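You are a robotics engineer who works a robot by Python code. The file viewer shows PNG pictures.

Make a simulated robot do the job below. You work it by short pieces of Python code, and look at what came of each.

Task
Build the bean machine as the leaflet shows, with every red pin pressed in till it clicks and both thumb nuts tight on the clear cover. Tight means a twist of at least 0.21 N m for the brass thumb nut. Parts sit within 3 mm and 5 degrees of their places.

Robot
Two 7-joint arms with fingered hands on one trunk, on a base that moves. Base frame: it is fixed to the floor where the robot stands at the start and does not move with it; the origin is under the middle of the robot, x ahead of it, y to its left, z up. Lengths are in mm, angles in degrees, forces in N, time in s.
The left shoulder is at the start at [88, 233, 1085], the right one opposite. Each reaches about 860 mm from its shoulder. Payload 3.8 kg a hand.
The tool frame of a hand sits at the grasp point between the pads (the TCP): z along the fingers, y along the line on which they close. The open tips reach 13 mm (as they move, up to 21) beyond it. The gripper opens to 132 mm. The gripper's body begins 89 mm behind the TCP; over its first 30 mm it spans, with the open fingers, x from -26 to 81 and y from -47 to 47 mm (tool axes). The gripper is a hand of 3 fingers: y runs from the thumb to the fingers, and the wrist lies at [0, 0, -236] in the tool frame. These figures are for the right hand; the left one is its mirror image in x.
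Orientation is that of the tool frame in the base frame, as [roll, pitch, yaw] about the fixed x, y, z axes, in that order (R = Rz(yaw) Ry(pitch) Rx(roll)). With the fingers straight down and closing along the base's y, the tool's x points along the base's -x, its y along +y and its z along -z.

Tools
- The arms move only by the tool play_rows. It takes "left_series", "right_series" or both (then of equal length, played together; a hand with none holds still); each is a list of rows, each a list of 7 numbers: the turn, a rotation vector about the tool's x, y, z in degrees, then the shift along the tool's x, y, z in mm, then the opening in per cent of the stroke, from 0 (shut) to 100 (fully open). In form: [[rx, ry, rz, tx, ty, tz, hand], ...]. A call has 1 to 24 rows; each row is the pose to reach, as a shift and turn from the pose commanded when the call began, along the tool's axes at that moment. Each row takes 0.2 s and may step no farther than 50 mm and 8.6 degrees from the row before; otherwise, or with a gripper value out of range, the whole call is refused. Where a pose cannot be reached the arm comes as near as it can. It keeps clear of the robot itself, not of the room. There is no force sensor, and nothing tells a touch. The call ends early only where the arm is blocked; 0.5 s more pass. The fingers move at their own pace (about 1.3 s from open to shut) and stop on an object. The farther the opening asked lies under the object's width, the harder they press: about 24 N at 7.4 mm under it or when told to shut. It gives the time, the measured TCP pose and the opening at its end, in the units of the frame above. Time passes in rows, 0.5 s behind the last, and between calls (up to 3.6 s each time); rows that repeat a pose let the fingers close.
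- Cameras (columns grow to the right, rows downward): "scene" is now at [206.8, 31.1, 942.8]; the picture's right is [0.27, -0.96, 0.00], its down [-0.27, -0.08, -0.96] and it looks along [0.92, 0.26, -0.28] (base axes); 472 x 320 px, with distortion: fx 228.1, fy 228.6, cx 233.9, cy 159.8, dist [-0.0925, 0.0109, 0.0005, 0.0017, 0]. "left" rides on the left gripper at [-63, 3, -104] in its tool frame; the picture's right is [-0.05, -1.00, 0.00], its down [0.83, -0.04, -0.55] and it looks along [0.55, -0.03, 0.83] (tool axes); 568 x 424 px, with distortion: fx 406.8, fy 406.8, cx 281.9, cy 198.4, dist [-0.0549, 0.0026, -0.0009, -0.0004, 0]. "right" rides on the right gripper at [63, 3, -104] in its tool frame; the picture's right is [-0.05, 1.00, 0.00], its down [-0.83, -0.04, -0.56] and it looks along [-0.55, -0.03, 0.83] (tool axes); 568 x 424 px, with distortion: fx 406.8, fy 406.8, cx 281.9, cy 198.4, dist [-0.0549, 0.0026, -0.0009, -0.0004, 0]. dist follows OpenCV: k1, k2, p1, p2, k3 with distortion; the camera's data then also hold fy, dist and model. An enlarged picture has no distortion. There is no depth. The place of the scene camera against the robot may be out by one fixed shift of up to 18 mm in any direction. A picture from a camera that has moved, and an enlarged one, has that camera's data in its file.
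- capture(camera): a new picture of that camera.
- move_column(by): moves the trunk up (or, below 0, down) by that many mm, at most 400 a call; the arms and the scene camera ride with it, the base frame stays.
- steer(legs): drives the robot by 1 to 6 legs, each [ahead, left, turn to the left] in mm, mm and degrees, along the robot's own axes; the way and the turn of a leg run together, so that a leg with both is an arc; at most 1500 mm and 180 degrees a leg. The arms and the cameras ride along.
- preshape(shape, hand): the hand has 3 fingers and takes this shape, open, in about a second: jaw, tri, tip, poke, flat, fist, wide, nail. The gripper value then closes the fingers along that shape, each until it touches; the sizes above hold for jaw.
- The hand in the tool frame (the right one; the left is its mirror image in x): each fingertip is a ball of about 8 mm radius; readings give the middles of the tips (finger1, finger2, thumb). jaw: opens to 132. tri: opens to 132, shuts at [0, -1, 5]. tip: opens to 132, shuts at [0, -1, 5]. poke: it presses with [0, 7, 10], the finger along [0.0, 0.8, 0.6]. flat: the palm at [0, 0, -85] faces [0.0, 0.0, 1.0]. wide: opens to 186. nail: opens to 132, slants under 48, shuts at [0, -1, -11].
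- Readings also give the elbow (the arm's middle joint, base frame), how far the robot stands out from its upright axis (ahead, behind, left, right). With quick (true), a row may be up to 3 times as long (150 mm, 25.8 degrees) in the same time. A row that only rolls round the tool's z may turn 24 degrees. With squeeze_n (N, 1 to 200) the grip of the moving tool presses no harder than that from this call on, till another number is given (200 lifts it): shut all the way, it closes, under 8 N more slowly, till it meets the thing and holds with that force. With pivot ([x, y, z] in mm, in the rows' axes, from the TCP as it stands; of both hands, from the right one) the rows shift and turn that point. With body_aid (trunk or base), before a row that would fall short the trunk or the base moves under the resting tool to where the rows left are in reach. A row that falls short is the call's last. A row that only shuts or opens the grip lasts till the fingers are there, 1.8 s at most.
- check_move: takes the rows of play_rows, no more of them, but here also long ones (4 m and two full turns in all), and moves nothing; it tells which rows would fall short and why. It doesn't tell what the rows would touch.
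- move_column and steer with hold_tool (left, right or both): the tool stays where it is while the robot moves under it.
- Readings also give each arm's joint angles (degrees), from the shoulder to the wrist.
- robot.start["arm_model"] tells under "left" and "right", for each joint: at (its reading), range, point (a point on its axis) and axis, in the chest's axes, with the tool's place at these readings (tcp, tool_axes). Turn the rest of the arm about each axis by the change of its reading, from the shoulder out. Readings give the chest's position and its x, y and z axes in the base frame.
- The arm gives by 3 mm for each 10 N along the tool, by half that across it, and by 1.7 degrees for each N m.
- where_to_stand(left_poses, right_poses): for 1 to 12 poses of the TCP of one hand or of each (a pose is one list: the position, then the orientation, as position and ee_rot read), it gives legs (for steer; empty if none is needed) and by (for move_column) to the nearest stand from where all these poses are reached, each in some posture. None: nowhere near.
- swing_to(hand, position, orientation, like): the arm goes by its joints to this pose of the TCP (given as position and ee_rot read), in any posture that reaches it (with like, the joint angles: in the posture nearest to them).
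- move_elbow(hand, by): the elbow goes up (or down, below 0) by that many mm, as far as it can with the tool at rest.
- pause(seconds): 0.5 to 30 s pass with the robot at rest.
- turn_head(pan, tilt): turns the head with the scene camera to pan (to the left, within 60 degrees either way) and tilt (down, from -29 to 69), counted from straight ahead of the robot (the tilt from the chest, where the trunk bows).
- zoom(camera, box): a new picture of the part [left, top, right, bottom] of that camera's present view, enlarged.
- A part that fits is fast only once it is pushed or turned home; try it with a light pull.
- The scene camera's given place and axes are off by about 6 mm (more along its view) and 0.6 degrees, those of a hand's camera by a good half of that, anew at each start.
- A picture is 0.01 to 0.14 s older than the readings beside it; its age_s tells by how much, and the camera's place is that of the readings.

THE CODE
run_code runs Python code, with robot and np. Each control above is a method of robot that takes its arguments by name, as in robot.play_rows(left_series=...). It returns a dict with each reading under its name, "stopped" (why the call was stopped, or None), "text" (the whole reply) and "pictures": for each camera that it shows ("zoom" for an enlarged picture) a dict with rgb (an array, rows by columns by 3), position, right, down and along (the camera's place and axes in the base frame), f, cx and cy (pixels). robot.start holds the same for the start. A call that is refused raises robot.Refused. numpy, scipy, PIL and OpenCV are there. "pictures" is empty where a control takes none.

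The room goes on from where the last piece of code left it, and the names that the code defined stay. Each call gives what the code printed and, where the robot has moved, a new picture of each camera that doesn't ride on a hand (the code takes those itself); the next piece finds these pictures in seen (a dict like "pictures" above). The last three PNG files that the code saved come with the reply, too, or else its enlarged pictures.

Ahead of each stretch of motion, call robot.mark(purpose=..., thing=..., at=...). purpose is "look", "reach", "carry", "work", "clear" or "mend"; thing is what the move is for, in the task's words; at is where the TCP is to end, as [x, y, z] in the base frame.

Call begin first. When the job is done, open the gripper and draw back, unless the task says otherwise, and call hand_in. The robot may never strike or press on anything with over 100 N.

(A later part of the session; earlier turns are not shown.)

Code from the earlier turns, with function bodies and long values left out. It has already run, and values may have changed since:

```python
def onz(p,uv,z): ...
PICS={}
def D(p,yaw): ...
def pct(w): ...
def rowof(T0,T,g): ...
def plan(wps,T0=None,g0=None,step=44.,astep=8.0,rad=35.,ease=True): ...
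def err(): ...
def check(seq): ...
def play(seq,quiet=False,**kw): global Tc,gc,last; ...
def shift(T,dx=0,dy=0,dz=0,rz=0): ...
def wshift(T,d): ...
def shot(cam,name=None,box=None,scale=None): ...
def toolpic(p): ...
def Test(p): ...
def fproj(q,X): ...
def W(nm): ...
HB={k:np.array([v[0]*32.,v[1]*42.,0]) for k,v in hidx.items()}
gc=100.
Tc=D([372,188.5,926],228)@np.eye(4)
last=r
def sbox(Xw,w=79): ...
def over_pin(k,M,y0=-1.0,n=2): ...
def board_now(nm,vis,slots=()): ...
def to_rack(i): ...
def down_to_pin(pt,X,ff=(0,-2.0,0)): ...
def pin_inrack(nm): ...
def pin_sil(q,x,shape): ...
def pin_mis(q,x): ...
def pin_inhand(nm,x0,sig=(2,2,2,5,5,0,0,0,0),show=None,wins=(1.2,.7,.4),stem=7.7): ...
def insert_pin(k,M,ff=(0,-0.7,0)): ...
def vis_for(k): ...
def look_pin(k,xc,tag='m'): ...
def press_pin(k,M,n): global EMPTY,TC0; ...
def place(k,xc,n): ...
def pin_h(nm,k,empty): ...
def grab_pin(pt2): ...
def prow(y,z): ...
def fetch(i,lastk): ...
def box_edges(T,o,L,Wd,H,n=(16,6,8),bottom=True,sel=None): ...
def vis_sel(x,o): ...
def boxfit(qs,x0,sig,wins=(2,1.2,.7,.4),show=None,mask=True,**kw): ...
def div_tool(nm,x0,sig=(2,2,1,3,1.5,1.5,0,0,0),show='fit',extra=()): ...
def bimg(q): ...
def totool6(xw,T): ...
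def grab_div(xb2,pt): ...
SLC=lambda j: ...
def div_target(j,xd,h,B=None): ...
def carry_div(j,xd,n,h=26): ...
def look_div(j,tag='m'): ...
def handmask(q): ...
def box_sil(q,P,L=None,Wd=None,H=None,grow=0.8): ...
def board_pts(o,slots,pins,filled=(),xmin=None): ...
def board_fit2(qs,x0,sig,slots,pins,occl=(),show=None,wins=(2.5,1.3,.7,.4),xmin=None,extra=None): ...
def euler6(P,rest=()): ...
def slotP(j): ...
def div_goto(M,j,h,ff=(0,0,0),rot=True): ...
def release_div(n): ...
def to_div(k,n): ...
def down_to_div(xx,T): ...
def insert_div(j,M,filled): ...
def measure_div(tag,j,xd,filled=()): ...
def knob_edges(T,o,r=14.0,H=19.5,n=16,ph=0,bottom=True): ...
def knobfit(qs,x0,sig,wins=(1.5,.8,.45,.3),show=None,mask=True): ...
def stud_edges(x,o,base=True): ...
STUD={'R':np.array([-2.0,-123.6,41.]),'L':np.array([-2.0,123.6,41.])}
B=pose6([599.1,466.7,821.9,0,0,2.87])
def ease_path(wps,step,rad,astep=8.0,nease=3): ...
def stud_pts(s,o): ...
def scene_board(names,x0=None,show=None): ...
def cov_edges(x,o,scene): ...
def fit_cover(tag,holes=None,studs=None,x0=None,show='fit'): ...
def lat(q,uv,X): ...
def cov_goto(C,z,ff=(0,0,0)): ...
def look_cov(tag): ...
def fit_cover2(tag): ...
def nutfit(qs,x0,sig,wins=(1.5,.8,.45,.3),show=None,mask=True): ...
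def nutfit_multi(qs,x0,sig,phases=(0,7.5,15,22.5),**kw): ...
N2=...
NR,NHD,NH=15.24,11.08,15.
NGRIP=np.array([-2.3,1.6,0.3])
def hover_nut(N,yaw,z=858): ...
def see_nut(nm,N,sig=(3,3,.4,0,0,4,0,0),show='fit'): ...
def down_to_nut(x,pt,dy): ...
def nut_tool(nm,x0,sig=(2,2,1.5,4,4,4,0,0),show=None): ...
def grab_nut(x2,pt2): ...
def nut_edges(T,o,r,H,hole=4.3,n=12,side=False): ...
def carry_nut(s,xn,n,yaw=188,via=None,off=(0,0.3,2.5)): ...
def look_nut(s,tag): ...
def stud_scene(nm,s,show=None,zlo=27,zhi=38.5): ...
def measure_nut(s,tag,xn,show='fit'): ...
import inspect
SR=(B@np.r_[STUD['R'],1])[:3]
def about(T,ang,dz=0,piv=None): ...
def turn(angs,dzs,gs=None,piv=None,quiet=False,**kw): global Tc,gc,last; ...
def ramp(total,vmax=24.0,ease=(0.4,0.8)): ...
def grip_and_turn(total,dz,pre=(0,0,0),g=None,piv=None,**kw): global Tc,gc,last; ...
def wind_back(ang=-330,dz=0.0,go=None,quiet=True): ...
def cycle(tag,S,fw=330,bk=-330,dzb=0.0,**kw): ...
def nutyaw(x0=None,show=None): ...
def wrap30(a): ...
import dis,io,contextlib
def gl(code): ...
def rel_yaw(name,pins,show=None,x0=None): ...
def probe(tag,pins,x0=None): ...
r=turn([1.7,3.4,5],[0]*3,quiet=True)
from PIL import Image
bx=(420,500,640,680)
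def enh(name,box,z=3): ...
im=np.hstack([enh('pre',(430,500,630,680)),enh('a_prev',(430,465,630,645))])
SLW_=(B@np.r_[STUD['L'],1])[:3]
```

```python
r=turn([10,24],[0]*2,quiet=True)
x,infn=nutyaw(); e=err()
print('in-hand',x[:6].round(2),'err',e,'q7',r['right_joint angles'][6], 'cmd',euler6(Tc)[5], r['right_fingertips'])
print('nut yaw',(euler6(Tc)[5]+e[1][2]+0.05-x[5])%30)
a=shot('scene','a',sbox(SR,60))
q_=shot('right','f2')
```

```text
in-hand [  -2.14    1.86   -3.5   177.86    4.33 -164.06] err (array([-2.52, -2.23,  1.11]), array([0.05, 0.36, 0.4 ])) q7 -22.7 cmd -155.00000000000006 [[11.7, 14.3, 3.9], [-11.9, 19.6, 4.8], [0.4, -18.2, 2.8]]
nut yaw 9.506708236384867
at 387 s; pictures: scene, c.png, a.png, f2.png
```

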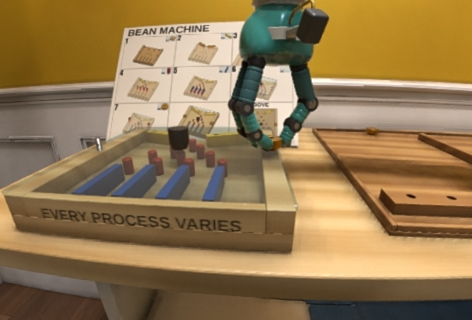

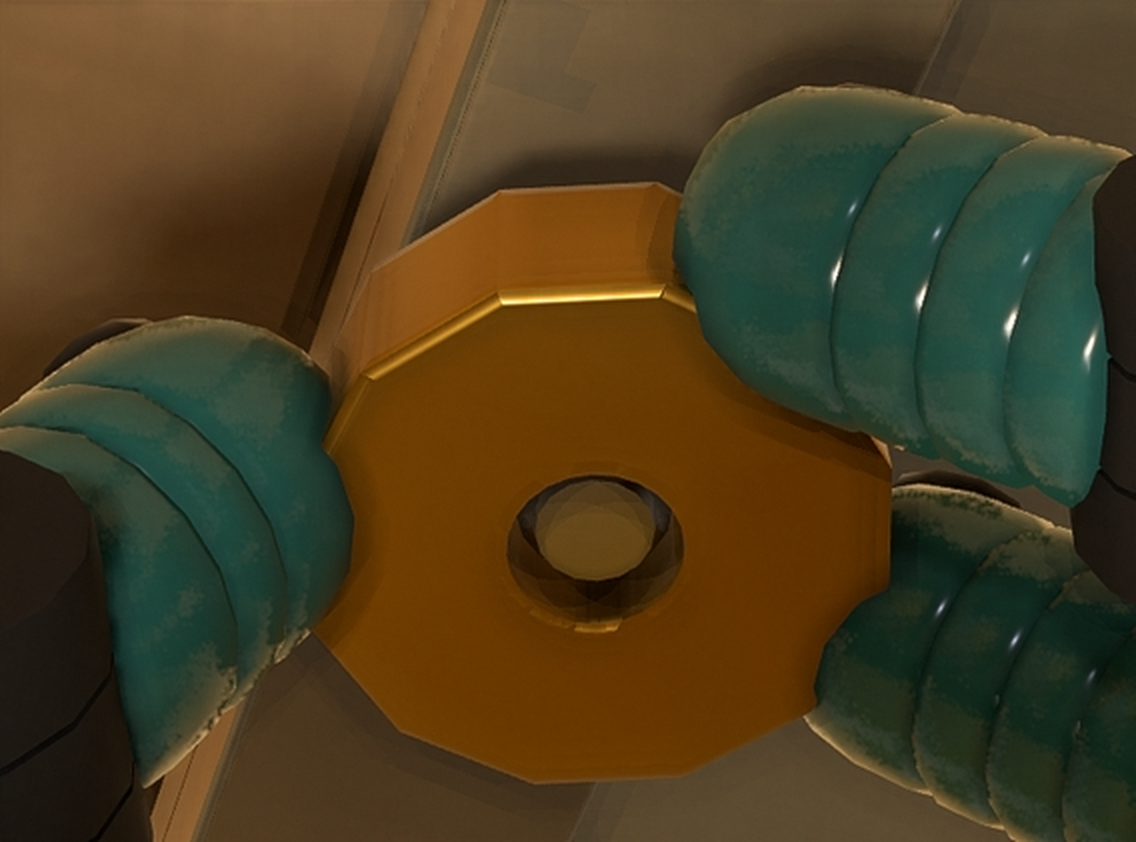

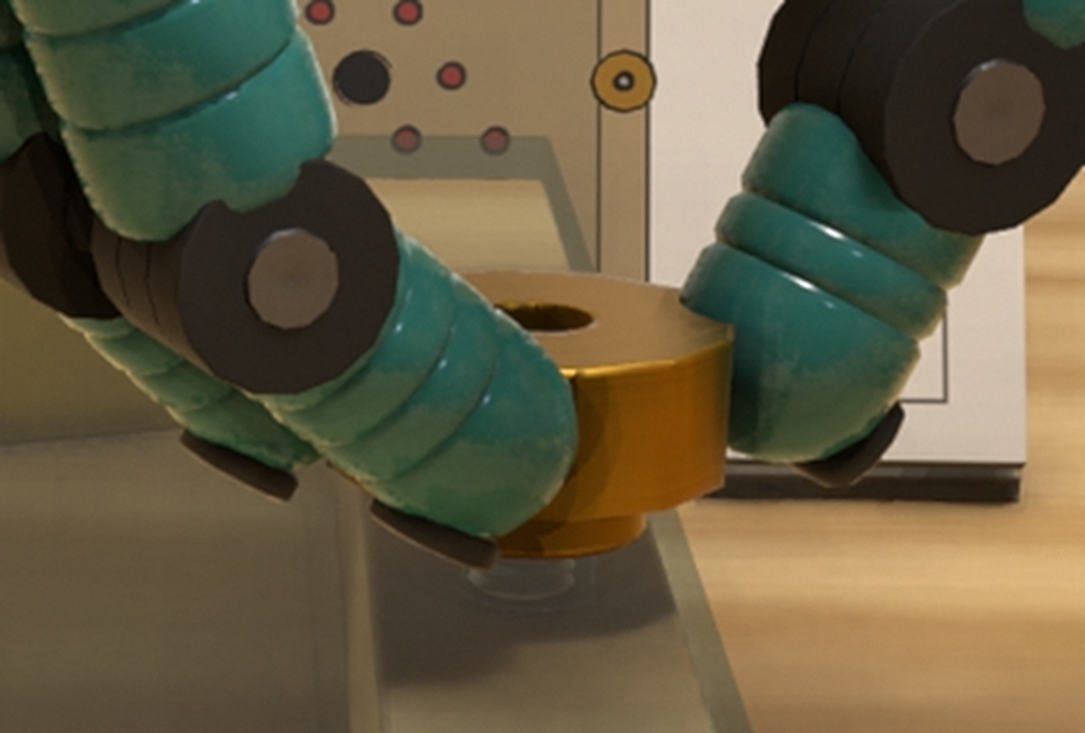

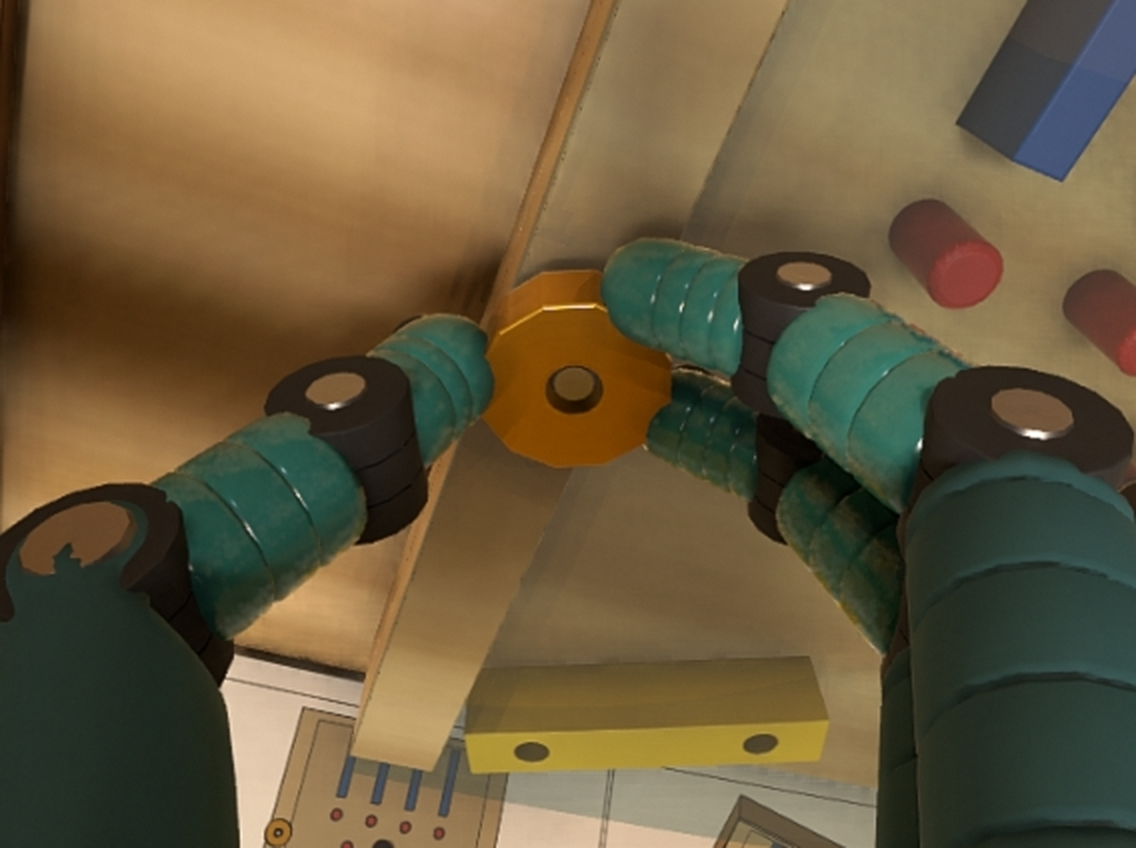

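```python
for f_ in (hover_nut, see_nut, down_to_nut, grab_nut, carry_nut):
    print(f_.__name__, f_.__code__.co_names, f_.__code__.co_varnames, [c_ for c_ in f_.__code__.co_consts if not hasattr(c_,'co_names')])
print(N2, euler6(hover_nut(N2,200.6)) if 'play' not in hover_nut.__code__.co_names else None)
print('loaded',rel_yaw('f2',['h3R','h3MR']))
s_=io.StringIO()
with contextlib.redirect_stdout(s_): dis.dis(carry_nut)
print(' | '.join(' '.join(l.split()[-1:]) if '(' not in l else l[l.index('('):] for l in s_.getvalue().split('\n') if l.strip()))
```

```text
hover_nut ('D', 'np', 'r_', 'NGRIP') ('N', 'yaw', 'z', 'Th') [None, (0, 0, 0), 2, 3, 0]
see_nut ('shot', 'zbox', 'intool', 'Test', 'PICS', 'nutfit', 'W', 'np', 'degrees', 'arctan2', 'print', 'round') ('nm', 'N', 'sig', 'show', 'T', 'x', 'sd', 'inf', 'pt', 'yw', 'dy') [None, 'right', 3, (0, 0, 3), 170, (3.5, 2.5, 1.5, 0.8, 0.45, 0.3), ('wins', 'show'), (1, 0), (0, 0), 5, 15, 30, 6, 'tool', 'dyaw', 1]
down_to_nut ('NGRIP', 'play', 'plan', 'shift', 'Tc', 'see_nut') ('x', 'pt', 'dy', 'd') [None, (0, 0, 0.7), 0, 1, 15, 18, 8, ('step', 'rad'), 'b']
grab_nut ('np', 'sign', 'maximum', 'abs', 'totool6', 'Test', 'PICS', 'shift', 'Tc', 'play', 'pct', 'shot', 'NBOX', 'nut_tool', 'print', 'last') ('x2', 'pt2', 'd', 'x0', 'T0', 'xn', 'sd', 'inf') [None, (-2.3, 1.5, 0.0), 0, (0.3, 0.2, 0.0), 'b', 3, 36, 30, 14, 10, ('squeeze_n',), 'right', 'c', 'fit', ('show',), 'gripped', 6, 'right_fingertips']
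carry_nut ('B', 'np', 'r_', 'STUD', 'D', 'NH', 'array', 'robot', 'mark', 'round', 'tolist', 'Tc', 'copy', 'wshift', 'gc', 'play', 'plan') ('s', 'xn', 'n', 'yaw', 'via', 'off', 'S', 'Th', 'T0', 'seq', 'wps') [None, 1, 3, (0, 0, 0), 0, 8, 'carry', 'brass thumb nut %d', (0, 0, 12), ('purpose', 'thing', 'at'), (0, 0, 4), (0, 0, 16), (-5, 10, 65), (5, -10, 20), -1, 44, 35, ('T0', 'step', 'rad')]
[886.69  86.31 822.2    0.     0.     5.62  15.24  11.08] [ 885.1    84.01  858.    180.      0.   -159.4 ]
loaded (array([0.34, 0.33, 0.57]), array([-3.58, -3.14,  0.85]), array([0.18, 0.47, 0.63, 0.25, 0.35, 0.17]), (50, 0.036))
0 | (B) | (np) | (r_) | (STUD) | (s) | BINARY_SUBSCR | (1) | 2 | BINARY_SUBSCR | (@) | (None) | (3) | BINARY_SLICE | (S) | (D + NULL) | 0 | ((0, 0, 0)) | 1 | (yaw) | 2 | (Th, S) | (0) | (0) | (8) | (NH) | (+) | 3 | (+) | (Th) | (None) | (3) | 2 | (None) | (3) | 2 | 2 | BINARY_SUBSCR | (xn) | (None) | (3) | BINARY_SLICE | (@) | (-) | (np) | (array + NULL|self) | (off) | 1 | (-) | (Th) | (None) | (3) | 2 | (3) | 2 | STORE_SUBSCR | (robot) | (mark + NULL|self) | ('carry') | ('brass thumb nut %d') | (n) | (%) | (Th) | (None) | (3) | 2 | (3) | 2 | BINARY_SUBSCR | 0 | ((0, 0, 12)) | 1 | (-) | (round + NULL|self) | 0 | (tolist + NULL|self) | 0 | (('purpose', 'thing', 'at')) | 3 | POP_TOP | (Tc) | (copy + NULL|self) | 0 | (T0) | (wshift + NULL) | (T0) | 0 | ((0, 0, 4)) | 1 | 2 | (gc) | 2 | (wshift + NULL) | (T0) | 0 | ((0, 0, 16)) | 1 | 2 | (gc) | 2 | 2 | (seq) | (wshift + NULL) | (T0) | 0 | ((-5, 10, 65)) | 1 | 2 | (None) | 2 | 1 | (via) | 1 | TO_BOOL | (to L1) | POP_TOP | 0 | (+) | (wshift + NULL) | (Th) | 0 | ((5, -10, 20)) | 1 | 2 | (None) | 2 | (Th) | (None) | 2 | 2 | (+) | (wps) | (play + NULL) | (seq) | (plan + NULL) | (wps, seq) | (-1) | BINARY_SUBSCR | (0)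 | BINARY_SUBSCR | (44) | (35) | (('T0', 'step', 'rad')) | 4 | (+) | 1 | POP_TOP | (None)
at 387 s; pictures: none, as the robot has not moved
```

```python
robot.mark(purpose='clear', thing='brass thumb nut 1', at=[604,343,905])
T0=Tc.copy()
r=turn([0],[0],[pct(38)],quiet=True)
print('released', err(), r['right_joint angles'][6])
shot('right','f3'); print('free',rel_yaw('f3',['h3R','h3MR'])[:2])
x,infn=nutyaw(); print('nut yaw',(euler6(Tc)[5]+err()[1][2]+0.05-x[5])%30, x[:3])
Th=hover_nut(N2,200.6)
robot.mark(purpose='reach', thing='brass thumb nut 2', at=Th[:3,3].round().tolist())
go=pct(42)
seq=[(wshift(T0,[0,0,8]),go),(wshift(T0,[0,0,24]),go)]
seq+=plan([(wshift(T0,[12,-12,62]),None),(D([735,195,925],202),None),(wshift(Th,[-12,12,28]),None),(Th,None)],seq[-1][0],go,step=44,rad=35)
print(len(seq)); 
play(seq)
x,pt,dy,inf=see_nut('a',N2)
q_=shot('scene','n1',sbox(SR,60))
```

```text
released (array([-1.12,  0.77,  2.01]), array([ 0.27,  0.13, -0.3 ])) -22.1
free (array([ 0.51,  0.1 , -0.32]), array([-1.64, -0.56,  1.88]))
nut yaw 11.08906976051884 [-2.24  0.14  0.42]
13
t 391.0 pos [881.9, 82.4, 858.3] [179.3, 0.1, -159.6] w 42.3 err [-3.2 -1.6  0.3] [ 0.69  0.15 -0.2 ]
a [888.38  89.38 822.06   0.     0.     5.32] (60, 0.014) tool [-8.51  3.89 36.06] dyaw -0.1
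at 391 s; pictures: scene, a.png, fit.png, n1.png
```

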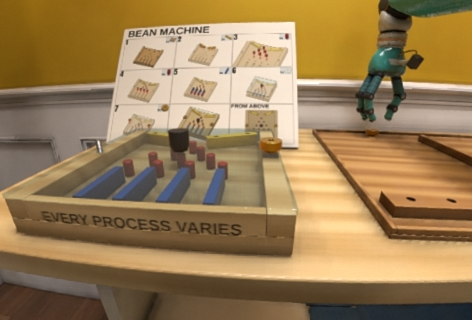

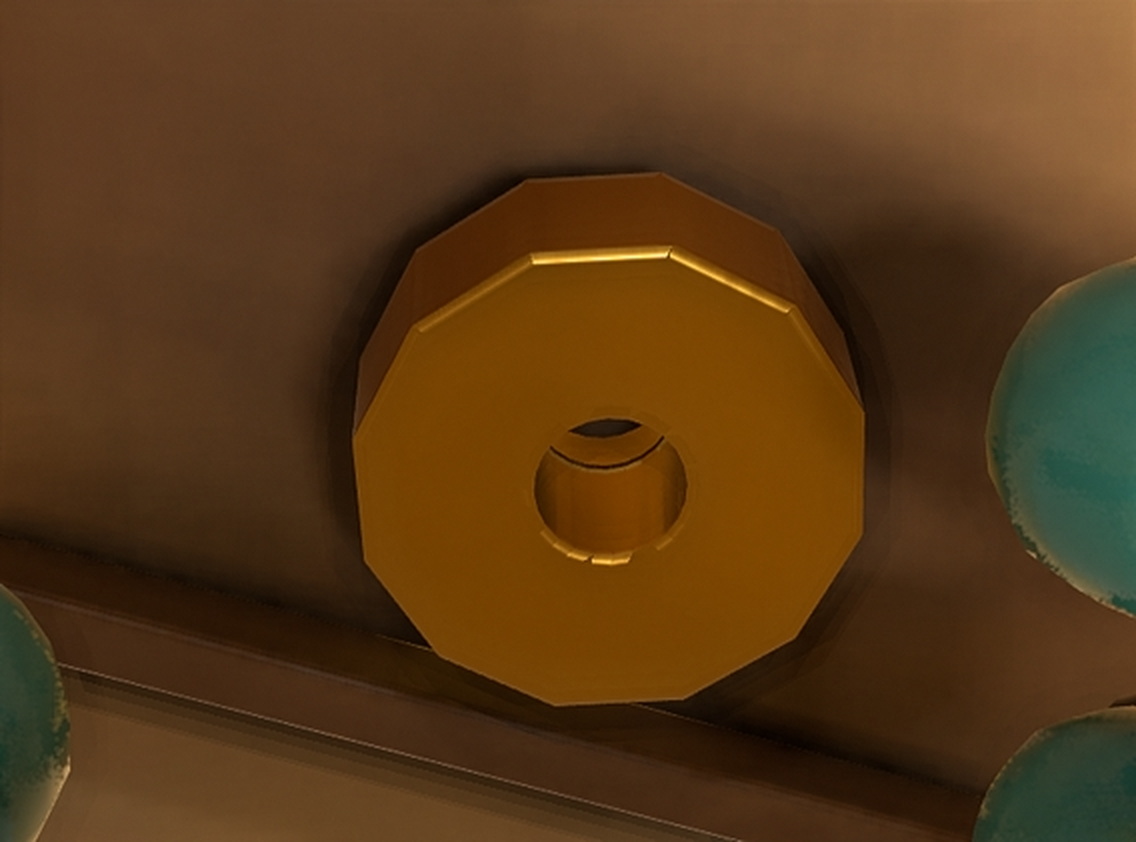

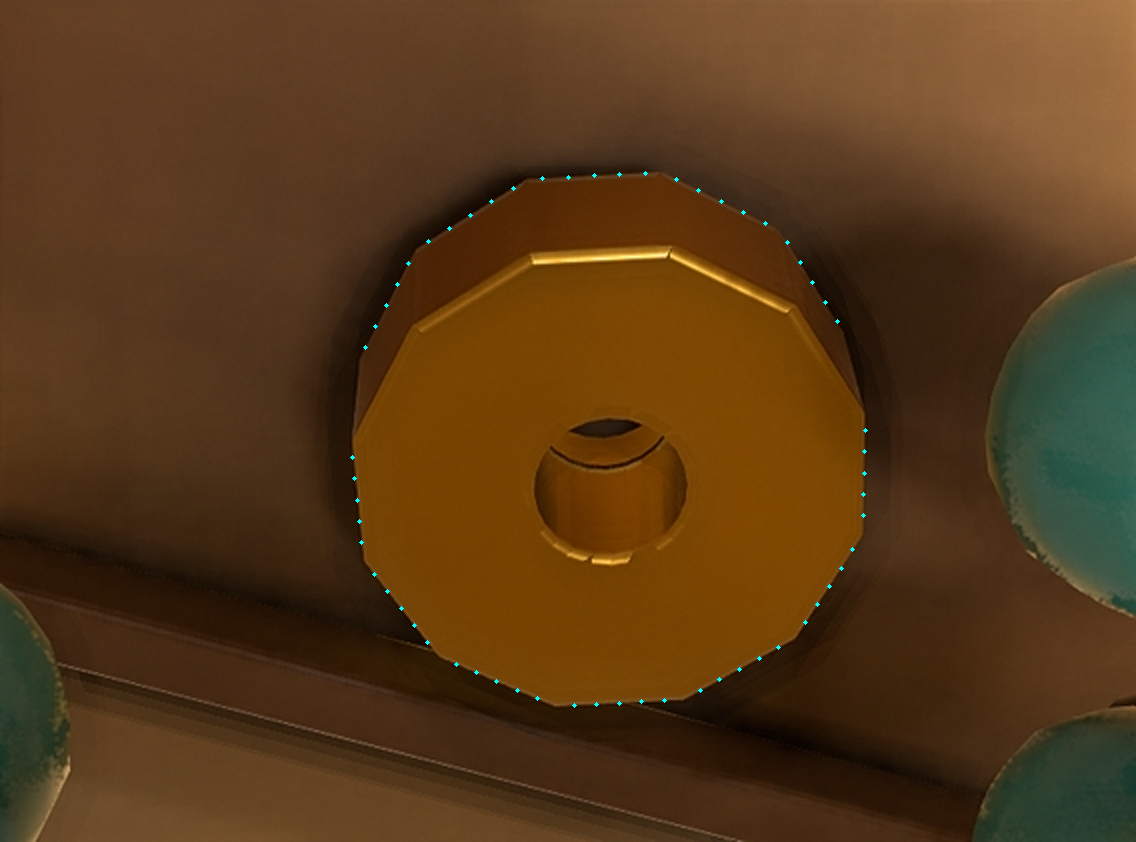

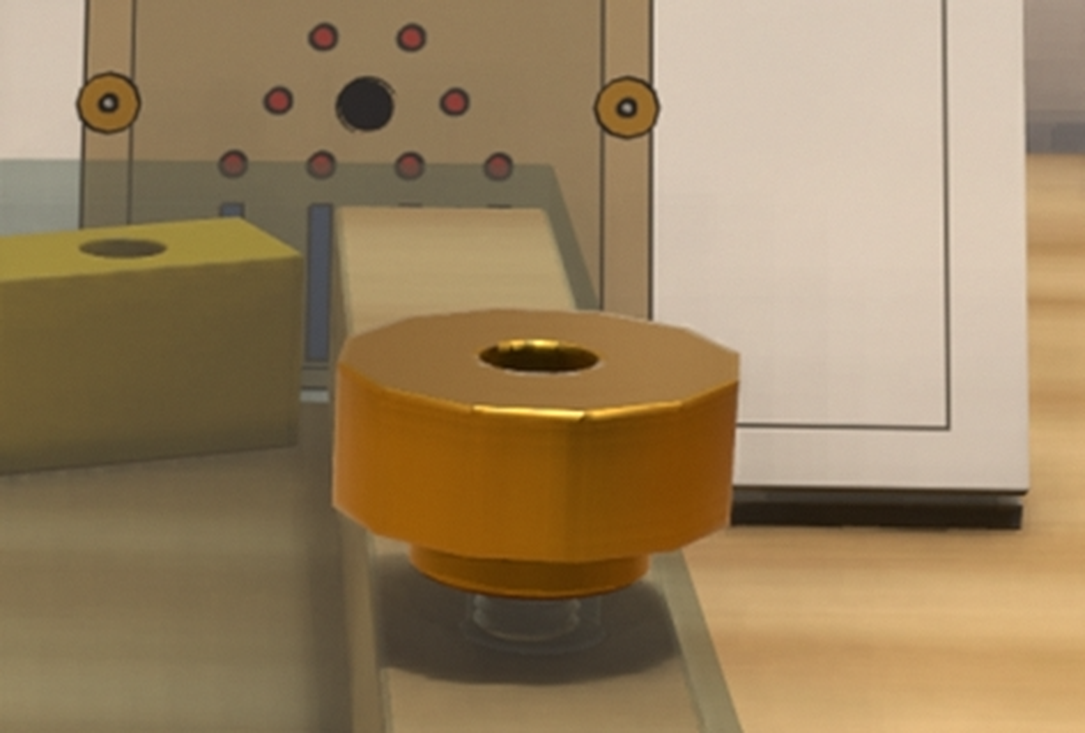

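```python
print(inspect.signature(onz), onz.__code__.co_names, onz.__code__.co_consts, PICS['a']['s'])
q=W('a')
def back(uv,z):
    s_=PICS['a']['s']; u,v=(uv[0]+0.5)/s_-0.5,(uv[1]+0.5)/s_-0.5
    d_=np.array(q['along'])+np.array(q['right'])*(u-q['cx'])/q['f']+np.array(q['down'])*(v-q['cy'])/q['f']
    p_=np.array(q['position']); return p_+d_*(z-p_[2])/d_[2]
Rt=Test(PICS['a'])[:3,:3]
for nm,uv,z in [('floor edge',(0,537),822),('floor edge',(380,637),822),('floor edge',(970,790),822),('rim top near',(60,600),826),('rim top near',(950,835),826),('rim top far',(62,665),826),('rim top far',(730,840),826)]:
    print(nm,(Rt.T@(back(uv,z)-x[:3])).round(1))
print(last['right_fingertips'])
```

```text
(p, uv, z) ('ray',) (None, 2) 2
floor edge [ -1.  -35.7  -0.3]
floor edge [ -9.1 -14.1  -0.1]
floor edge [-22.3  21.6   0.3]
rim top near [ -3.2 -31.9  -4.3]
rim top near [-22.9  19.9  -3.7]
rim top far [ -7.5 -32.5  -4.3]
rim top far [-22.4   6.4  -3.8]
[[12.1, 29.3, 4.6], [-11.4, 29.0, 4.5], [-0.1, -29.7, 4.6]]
at 391 s; pictures: none, as the robot has not moved
```

```python
nrm=np.array([0.937,0.348])
for nm,uv,z in [('floor edge',(0,537),807),('floor edge',(380,637),807),('floor edge',(970,790),807),('rim top near',(60,600),811),('rim top near',(950,835),811),('rim top near',(60,600),813),('rim top far',(62,665),813),('rim top far',(730,840),813)]:
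    v=(Rt.T@(back(uv,z)-x[:3])); print(nm,v.round(1),'dist',(-v[:2]@nrm).round(1))
```

```text
floor edge [ -8.8 -39.4  14.6] dist 21.9
floor edge [-17.7 -15.6  14.9] dist 22.0
floor edge [-32.4  24.   15.4] dist 22.0
rim top near [-11.4 -35.4  10.7] dist 23.0
rim top near [-33.3  22.2  11.4] dist 23.5
rim top near [-10.3 -34.9   8.7] dist 21.8
rim top far [-15.1 -35.5   8.7] dist 26.5
rim top far [-31.4   7.1   9.2] dist 26.9
at 391 s; pictures: none, as the robot has not moved
```

```python
d=pt-NGRIP-np.array([0,0,0.7])
print(d)
play(plan([(shift(Tc,d[0]+0.5,d[1],15,rz=dy),pct(37)),(shift(Tc,d[0]+0.5,d[1],d[2],rz=dy),pct(37))],step=18,rad=8))
x2,pt2,dy2,inf=see_nut('b',x)
q_=shot('right','f')
```

```text
[-6.21  2.29 35.06]
t 392.2 pos [887.3, 87.6, 823.4] [179.3, 0.2, -159.6] w 37.1 err [-2.3 -0.6  0.5] [ 0.73  0.06 -0.3 ]
b [888.21  89.55 822.66   0.     0.     5.26] (60, 0.026) tool [-1.65  1.7   0.53] dyaw -0.1
at 392 s; pictures: scene, b.png, fit.png, f.png
```

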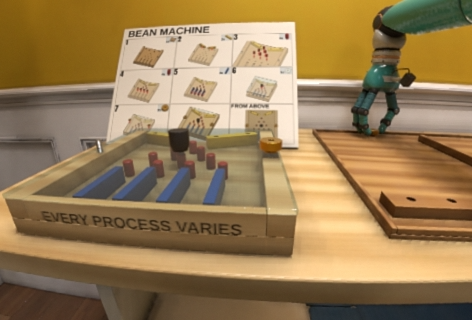

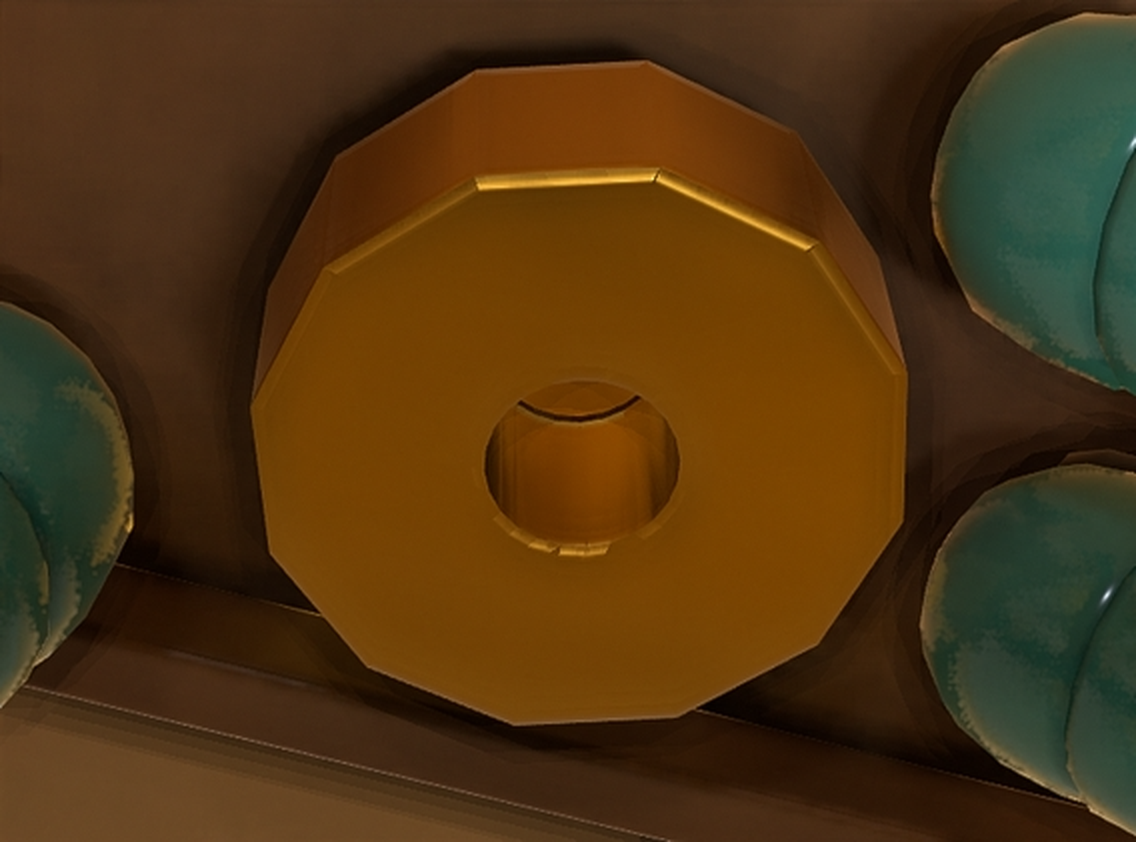

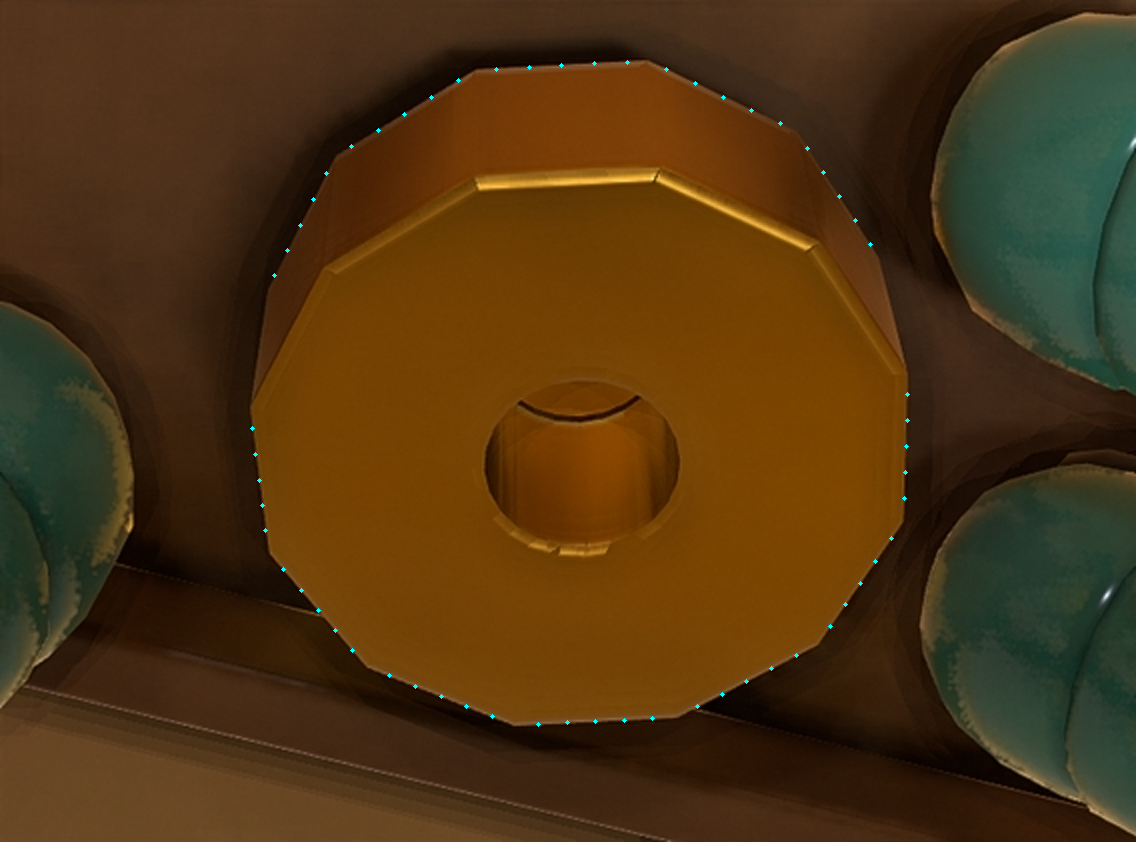

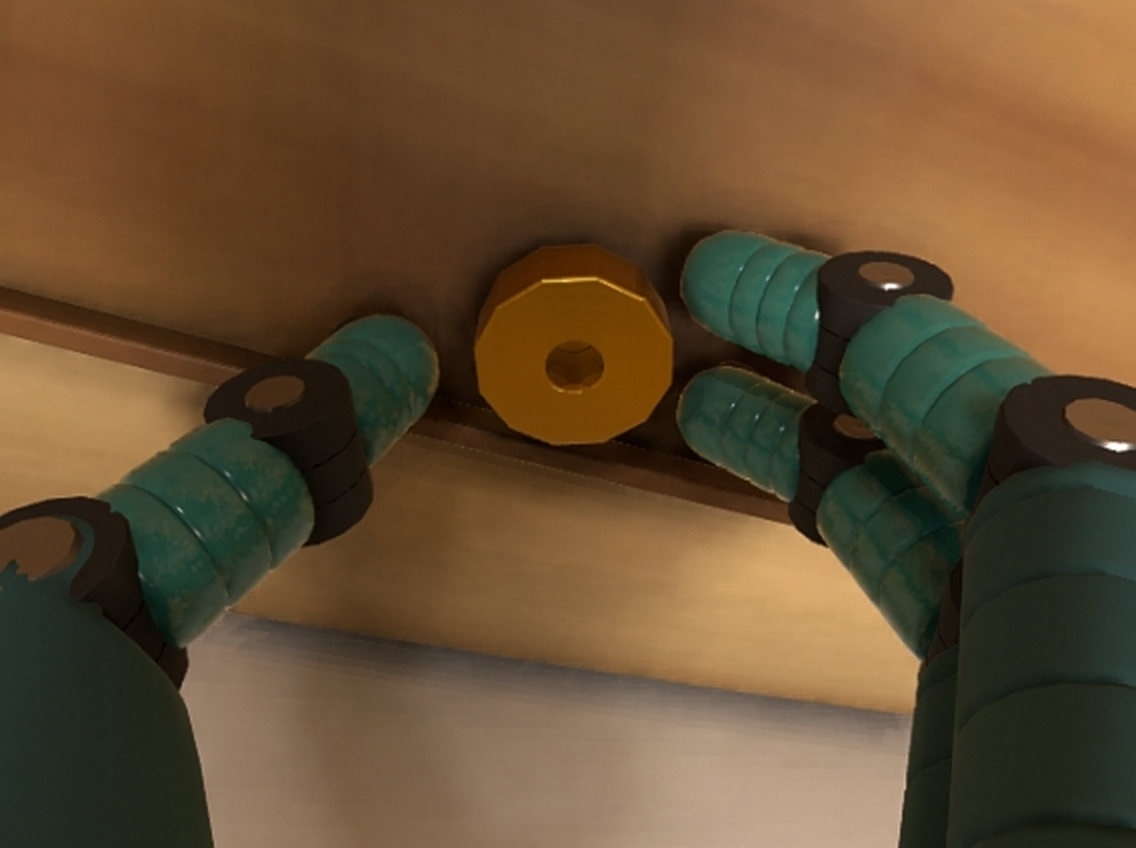

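```python
xn=grab_nut(x2,pt2)
```

```text
t 394.3 pos [886.5, 87.4, 823.2] [179.4, 0.2, -159.6] w 22.4 err [-2.8 -0.6  0.8] [ 0.63  0.02 -0.3 ]
gripped [  -1.48    1.14   -0.66  178.97    0.8  -165.03] [0.12 0.13 0.4  1.02 1.68 0.83] (40, 0.007) [[11.8, 20.0, 5.1], [-11.9, 17.6, 5.0], [0.1, -18.6, 4.5]]
at 394 s; pictures: scene, c.png, fit.png
```

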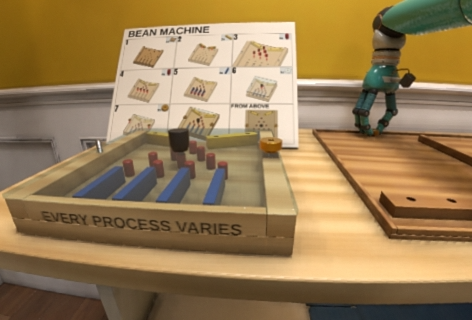

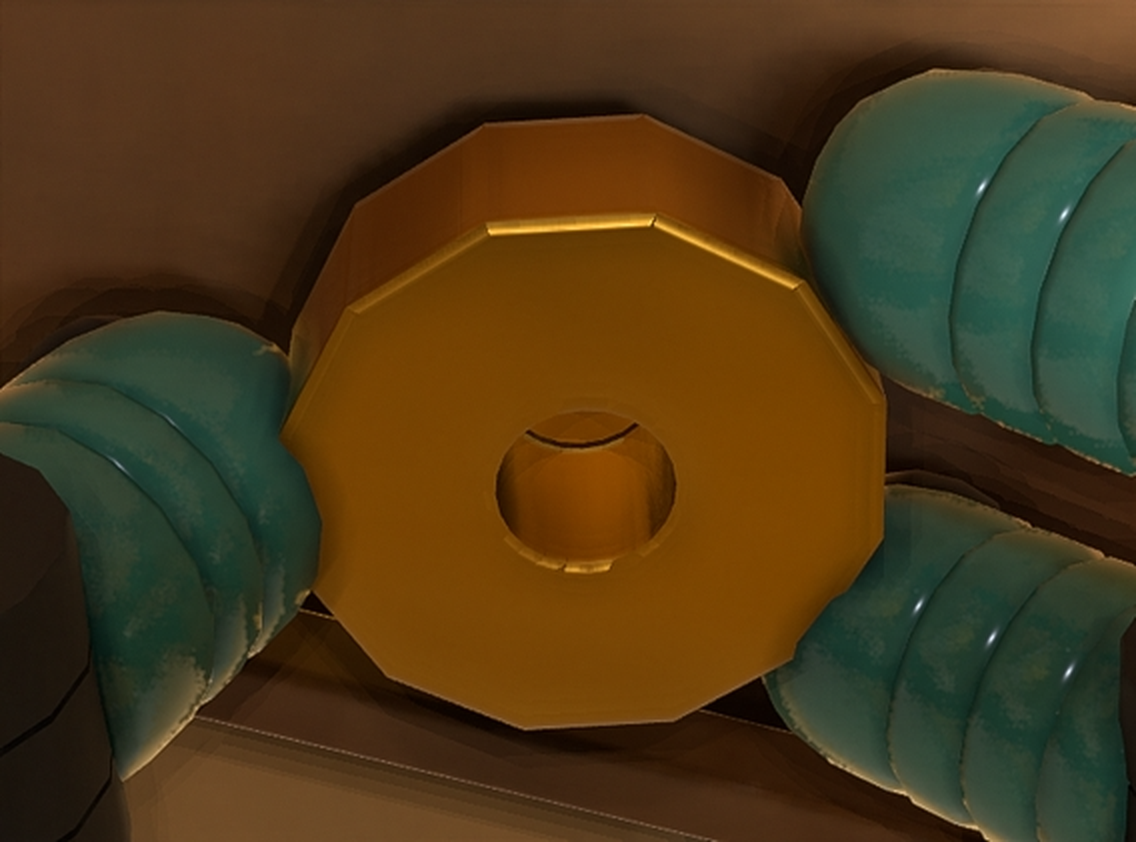

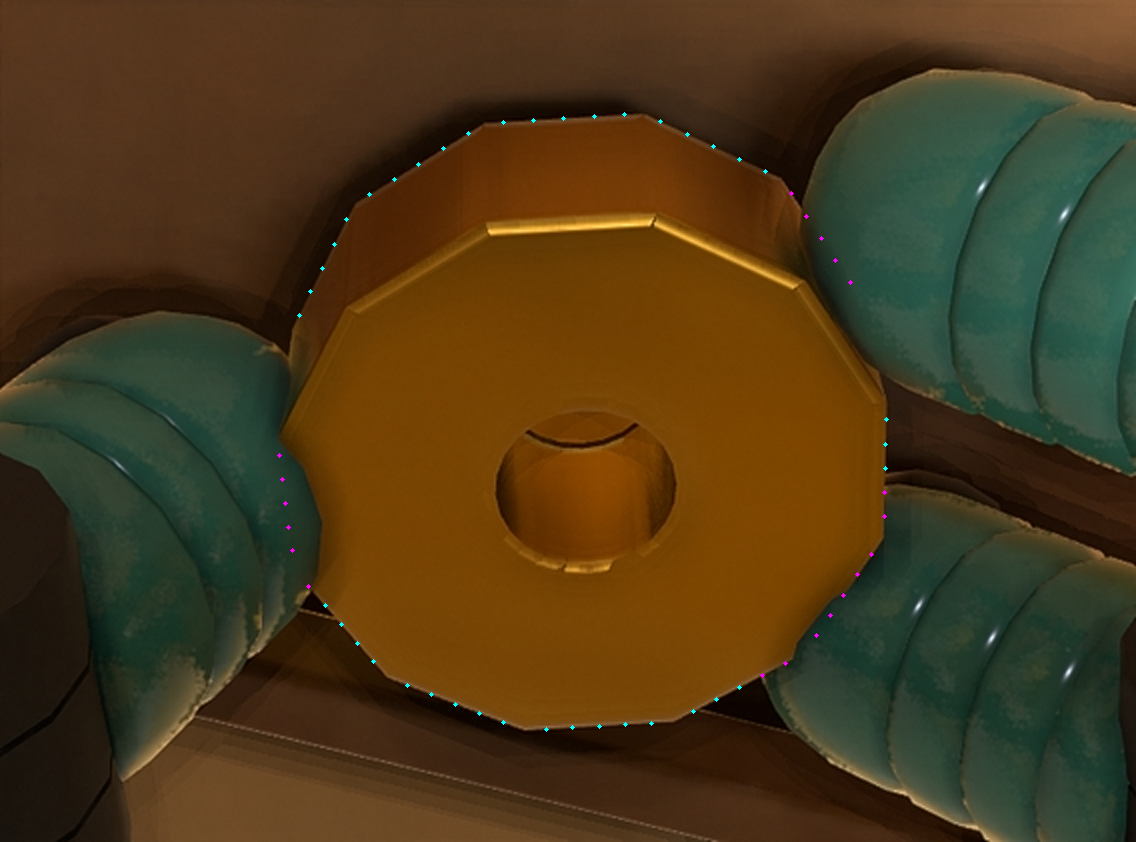

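```python
import cv2
shot('right','f')
qt=toolpic(PICS['f'])
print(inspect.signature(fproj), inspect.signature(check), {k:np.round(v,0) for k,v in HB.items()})
ims=[]
for yw in (355,370):
    Tt=D(SLW_+np.array([0,0,23]),yw)
    im=PICS['f']['rgb'].copy()
    for k,v in HB.items():
        for z in (0,18):
            Xw=B@np.r_[v[:2],z,1]; Xt=(np.linalg.inv(Tt)@Xw)[:3]
            uv=np.array(fproj(qt,Xt[None])).reshape(-1)[:2]
            cv2.circle(im,(int(uv[0]),int(uv[1])),8,(255,0,0),1)
            if z: cv2.putText(im,k,(int(uv[0]),int(uv[1])),0,0.4,(255,255,255))
    ims.append(im)
Image.fromarray(np.hstack(ims)).save('sim.png')
def longcheck(Ts):
    rows=[];prev=None
    return robot.check_move(right_series=[rowof(Tc,T,gc) for T in Ts])['text']
for yw in (350,365,375):
    print(yw,longcheck([wshift(Tc,[0,0,65]),D([735,200,920],240),D([635,380,925],290),D(SLW_+np.array([0,0,23]),yw)]))
```

```text
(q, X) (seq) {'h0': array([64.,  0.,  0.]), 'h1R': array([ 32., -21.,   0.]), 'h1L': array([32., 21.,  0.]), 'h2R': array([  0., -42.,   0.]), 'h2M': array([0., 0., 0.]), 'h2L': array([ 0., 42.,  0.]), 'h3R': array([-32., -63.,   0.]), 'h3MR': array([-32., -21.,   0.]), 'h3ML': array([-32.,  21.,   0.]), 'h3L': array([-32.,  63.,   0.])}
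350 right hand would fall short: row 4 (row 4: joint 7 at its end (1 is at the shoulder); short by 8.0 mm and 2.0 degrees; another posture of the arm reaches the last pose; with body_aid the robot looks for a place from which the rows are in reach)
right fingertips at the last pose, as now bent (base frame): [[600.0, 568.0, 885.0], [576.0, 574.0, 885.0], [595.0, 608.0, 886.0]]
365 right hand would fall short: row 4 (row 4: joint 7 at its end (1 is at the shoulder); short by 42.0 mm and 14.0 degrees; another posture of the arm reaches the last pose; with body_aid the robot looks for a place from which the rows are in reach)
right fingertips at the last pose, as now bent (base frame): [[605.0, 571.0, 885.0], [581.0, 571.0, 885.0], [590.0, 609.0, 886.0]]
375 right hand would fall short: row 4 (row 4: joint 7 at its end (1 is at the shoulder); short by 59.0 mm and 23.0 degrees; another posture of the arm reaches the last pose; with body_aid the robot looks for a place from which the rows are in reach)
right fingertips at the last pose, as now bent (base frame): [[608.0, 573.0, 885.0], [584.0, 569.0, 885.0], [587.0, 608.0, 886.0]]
at 394 s; pictures: scene, f.png, sim.png
```

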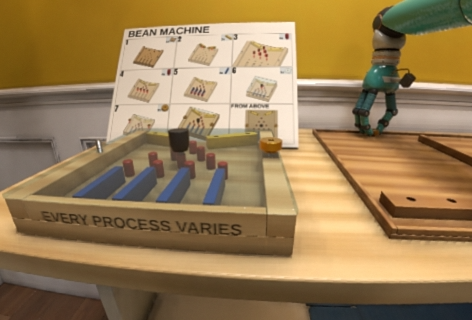

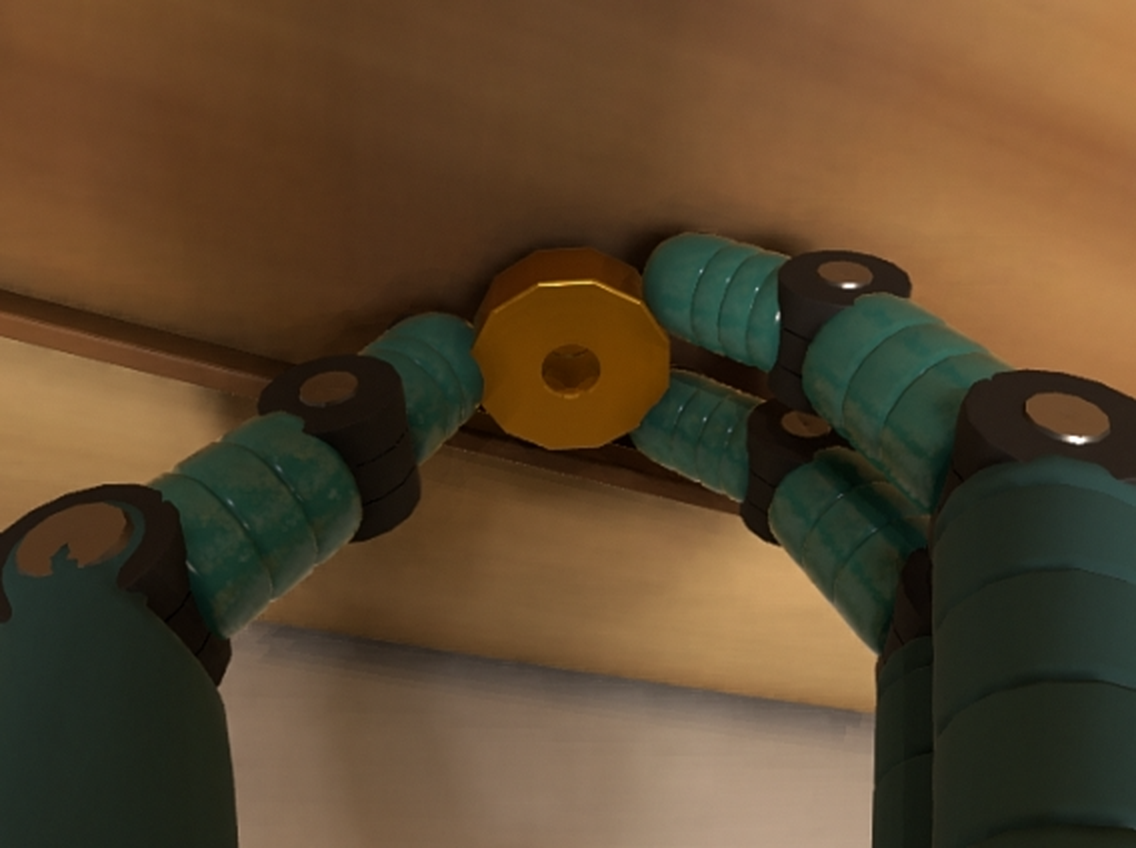

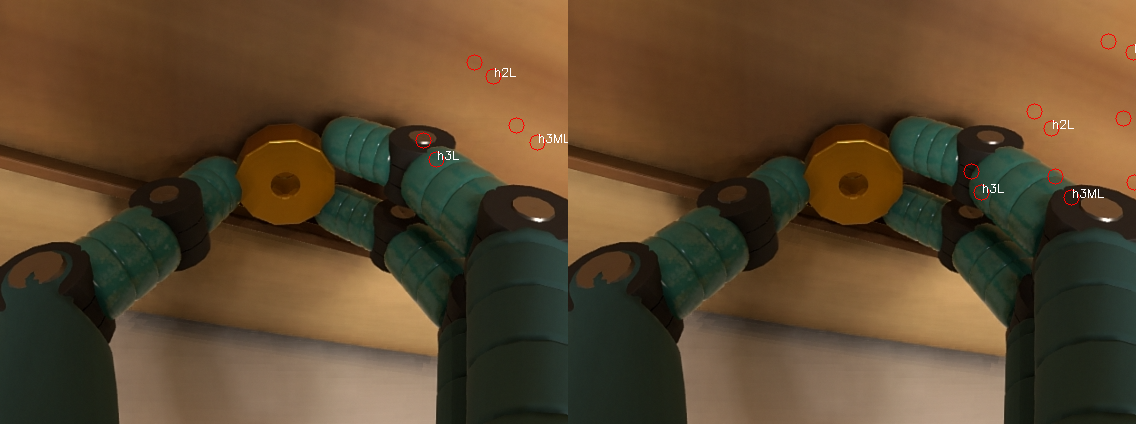

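```python
ims=[]
for yw in (322,337):
    Tt=D(SLW_+np.array([0,0,23]),yw)
    im=PICS['f']['rgb'].copy()
    for k,v in list(HB.items())+[('stud',STUD['L'])]:
        for z in ((0,18) if k!='stud' else (22,41)):
            Xw=B@np.r_[v[:2],z,1]; Xt=(np.linalg.inv(Tt)@Xw)[:3]
            uv=np.array(fproj(qt,Xt[None])).reshape(-1)[:2]
            cv2.circle(im,(int(uv[0]),int(uv[1])),12,(255,0,0),1)
            if z: cv2.putText(im,k,(int(uv[0]),int(uv[1])),0,0.4,(255,255,255))
    ims.append(im)
Image.fromarray(np.hstack(ims)).save('sim.png')
for yw in (337,):
    print(yw,longcheck([wshift(Tc,[0,0,65]),D([735,200,920],240),D([635,380,925],290),D(SLW_+np.array([0,0,23]),yw),D(SLW_+np.array([0,0,2]),yw),D(SLW_+np.array([0,0,2]),yw-160)]))
```

```text
337 every row is in reach
right fingertips at the last pose, as now bent (base frame): [[581.0, 610.0, 864.0], [604.0, 607.0, 864.0], [590.0, 571.0, 865.0]]
at 394 s; pictures: scene, sim.png
```

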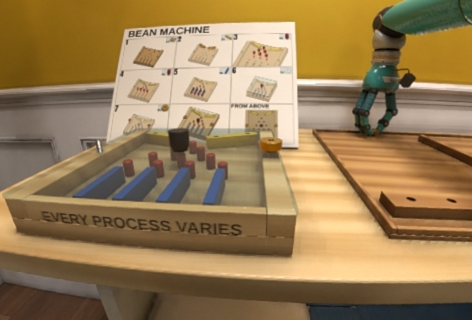

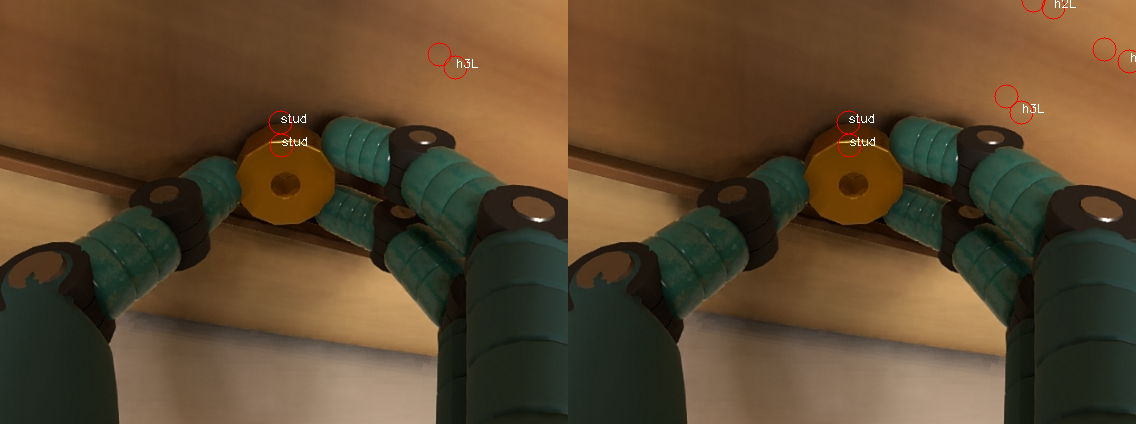

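```python
yw=340
Th=D((0,0,0),yw)
# collar bottom 8 mm above the stud's tip; the camera-based tool offset is kept as measured
Th[:3,3]=SLW_+np.array([0,0,8+NH])-Th[:3,:3]@(np.array(xn[:3])+np.array([2.2,0.7,0]))+np.array([0.5,1.0,-2.0])
print(Th[:3,3])
robot.mark(purpose='carry', thing='brass thumb nut 2', at=(Th[:3,3]-[0,0,16]).round().tolist())
T0=Tc.copy()
seq=[(wshift(T0,[0,0,4]),gc),(wshift(T0,[0,0,16]),gc)]
wps=[(D(T0[:3,3]+[-8,10,62],208),None),(D([745,195,920],246),None),(D([640,380,925],292),None),(D(Th[:3,3]+[6,-16,24],yw-3),None),(Th,None)]
seq+=plan(wps,seq[-1][0],step=44,astep=8.2,rad=45)
print(len(seq))
play(seq)
print(last['right_joint angles'])
look_nut('L','m')
```

```text
[591.37 593.02 883.24]
22
t 399.4 pos [591.0, 591.9, 888.1] [-179.3, 0.2, -20.2] w 21.6 err [-0.4 -1.1  4.9] [ 0.73 -0.05 -0.2 ]
[117.7, 13.8, -66.0, 53.0, 84.6, -95.9, -165.9]
at 399 s; pictures: scene, m1.png, m3.png, m2.png
```

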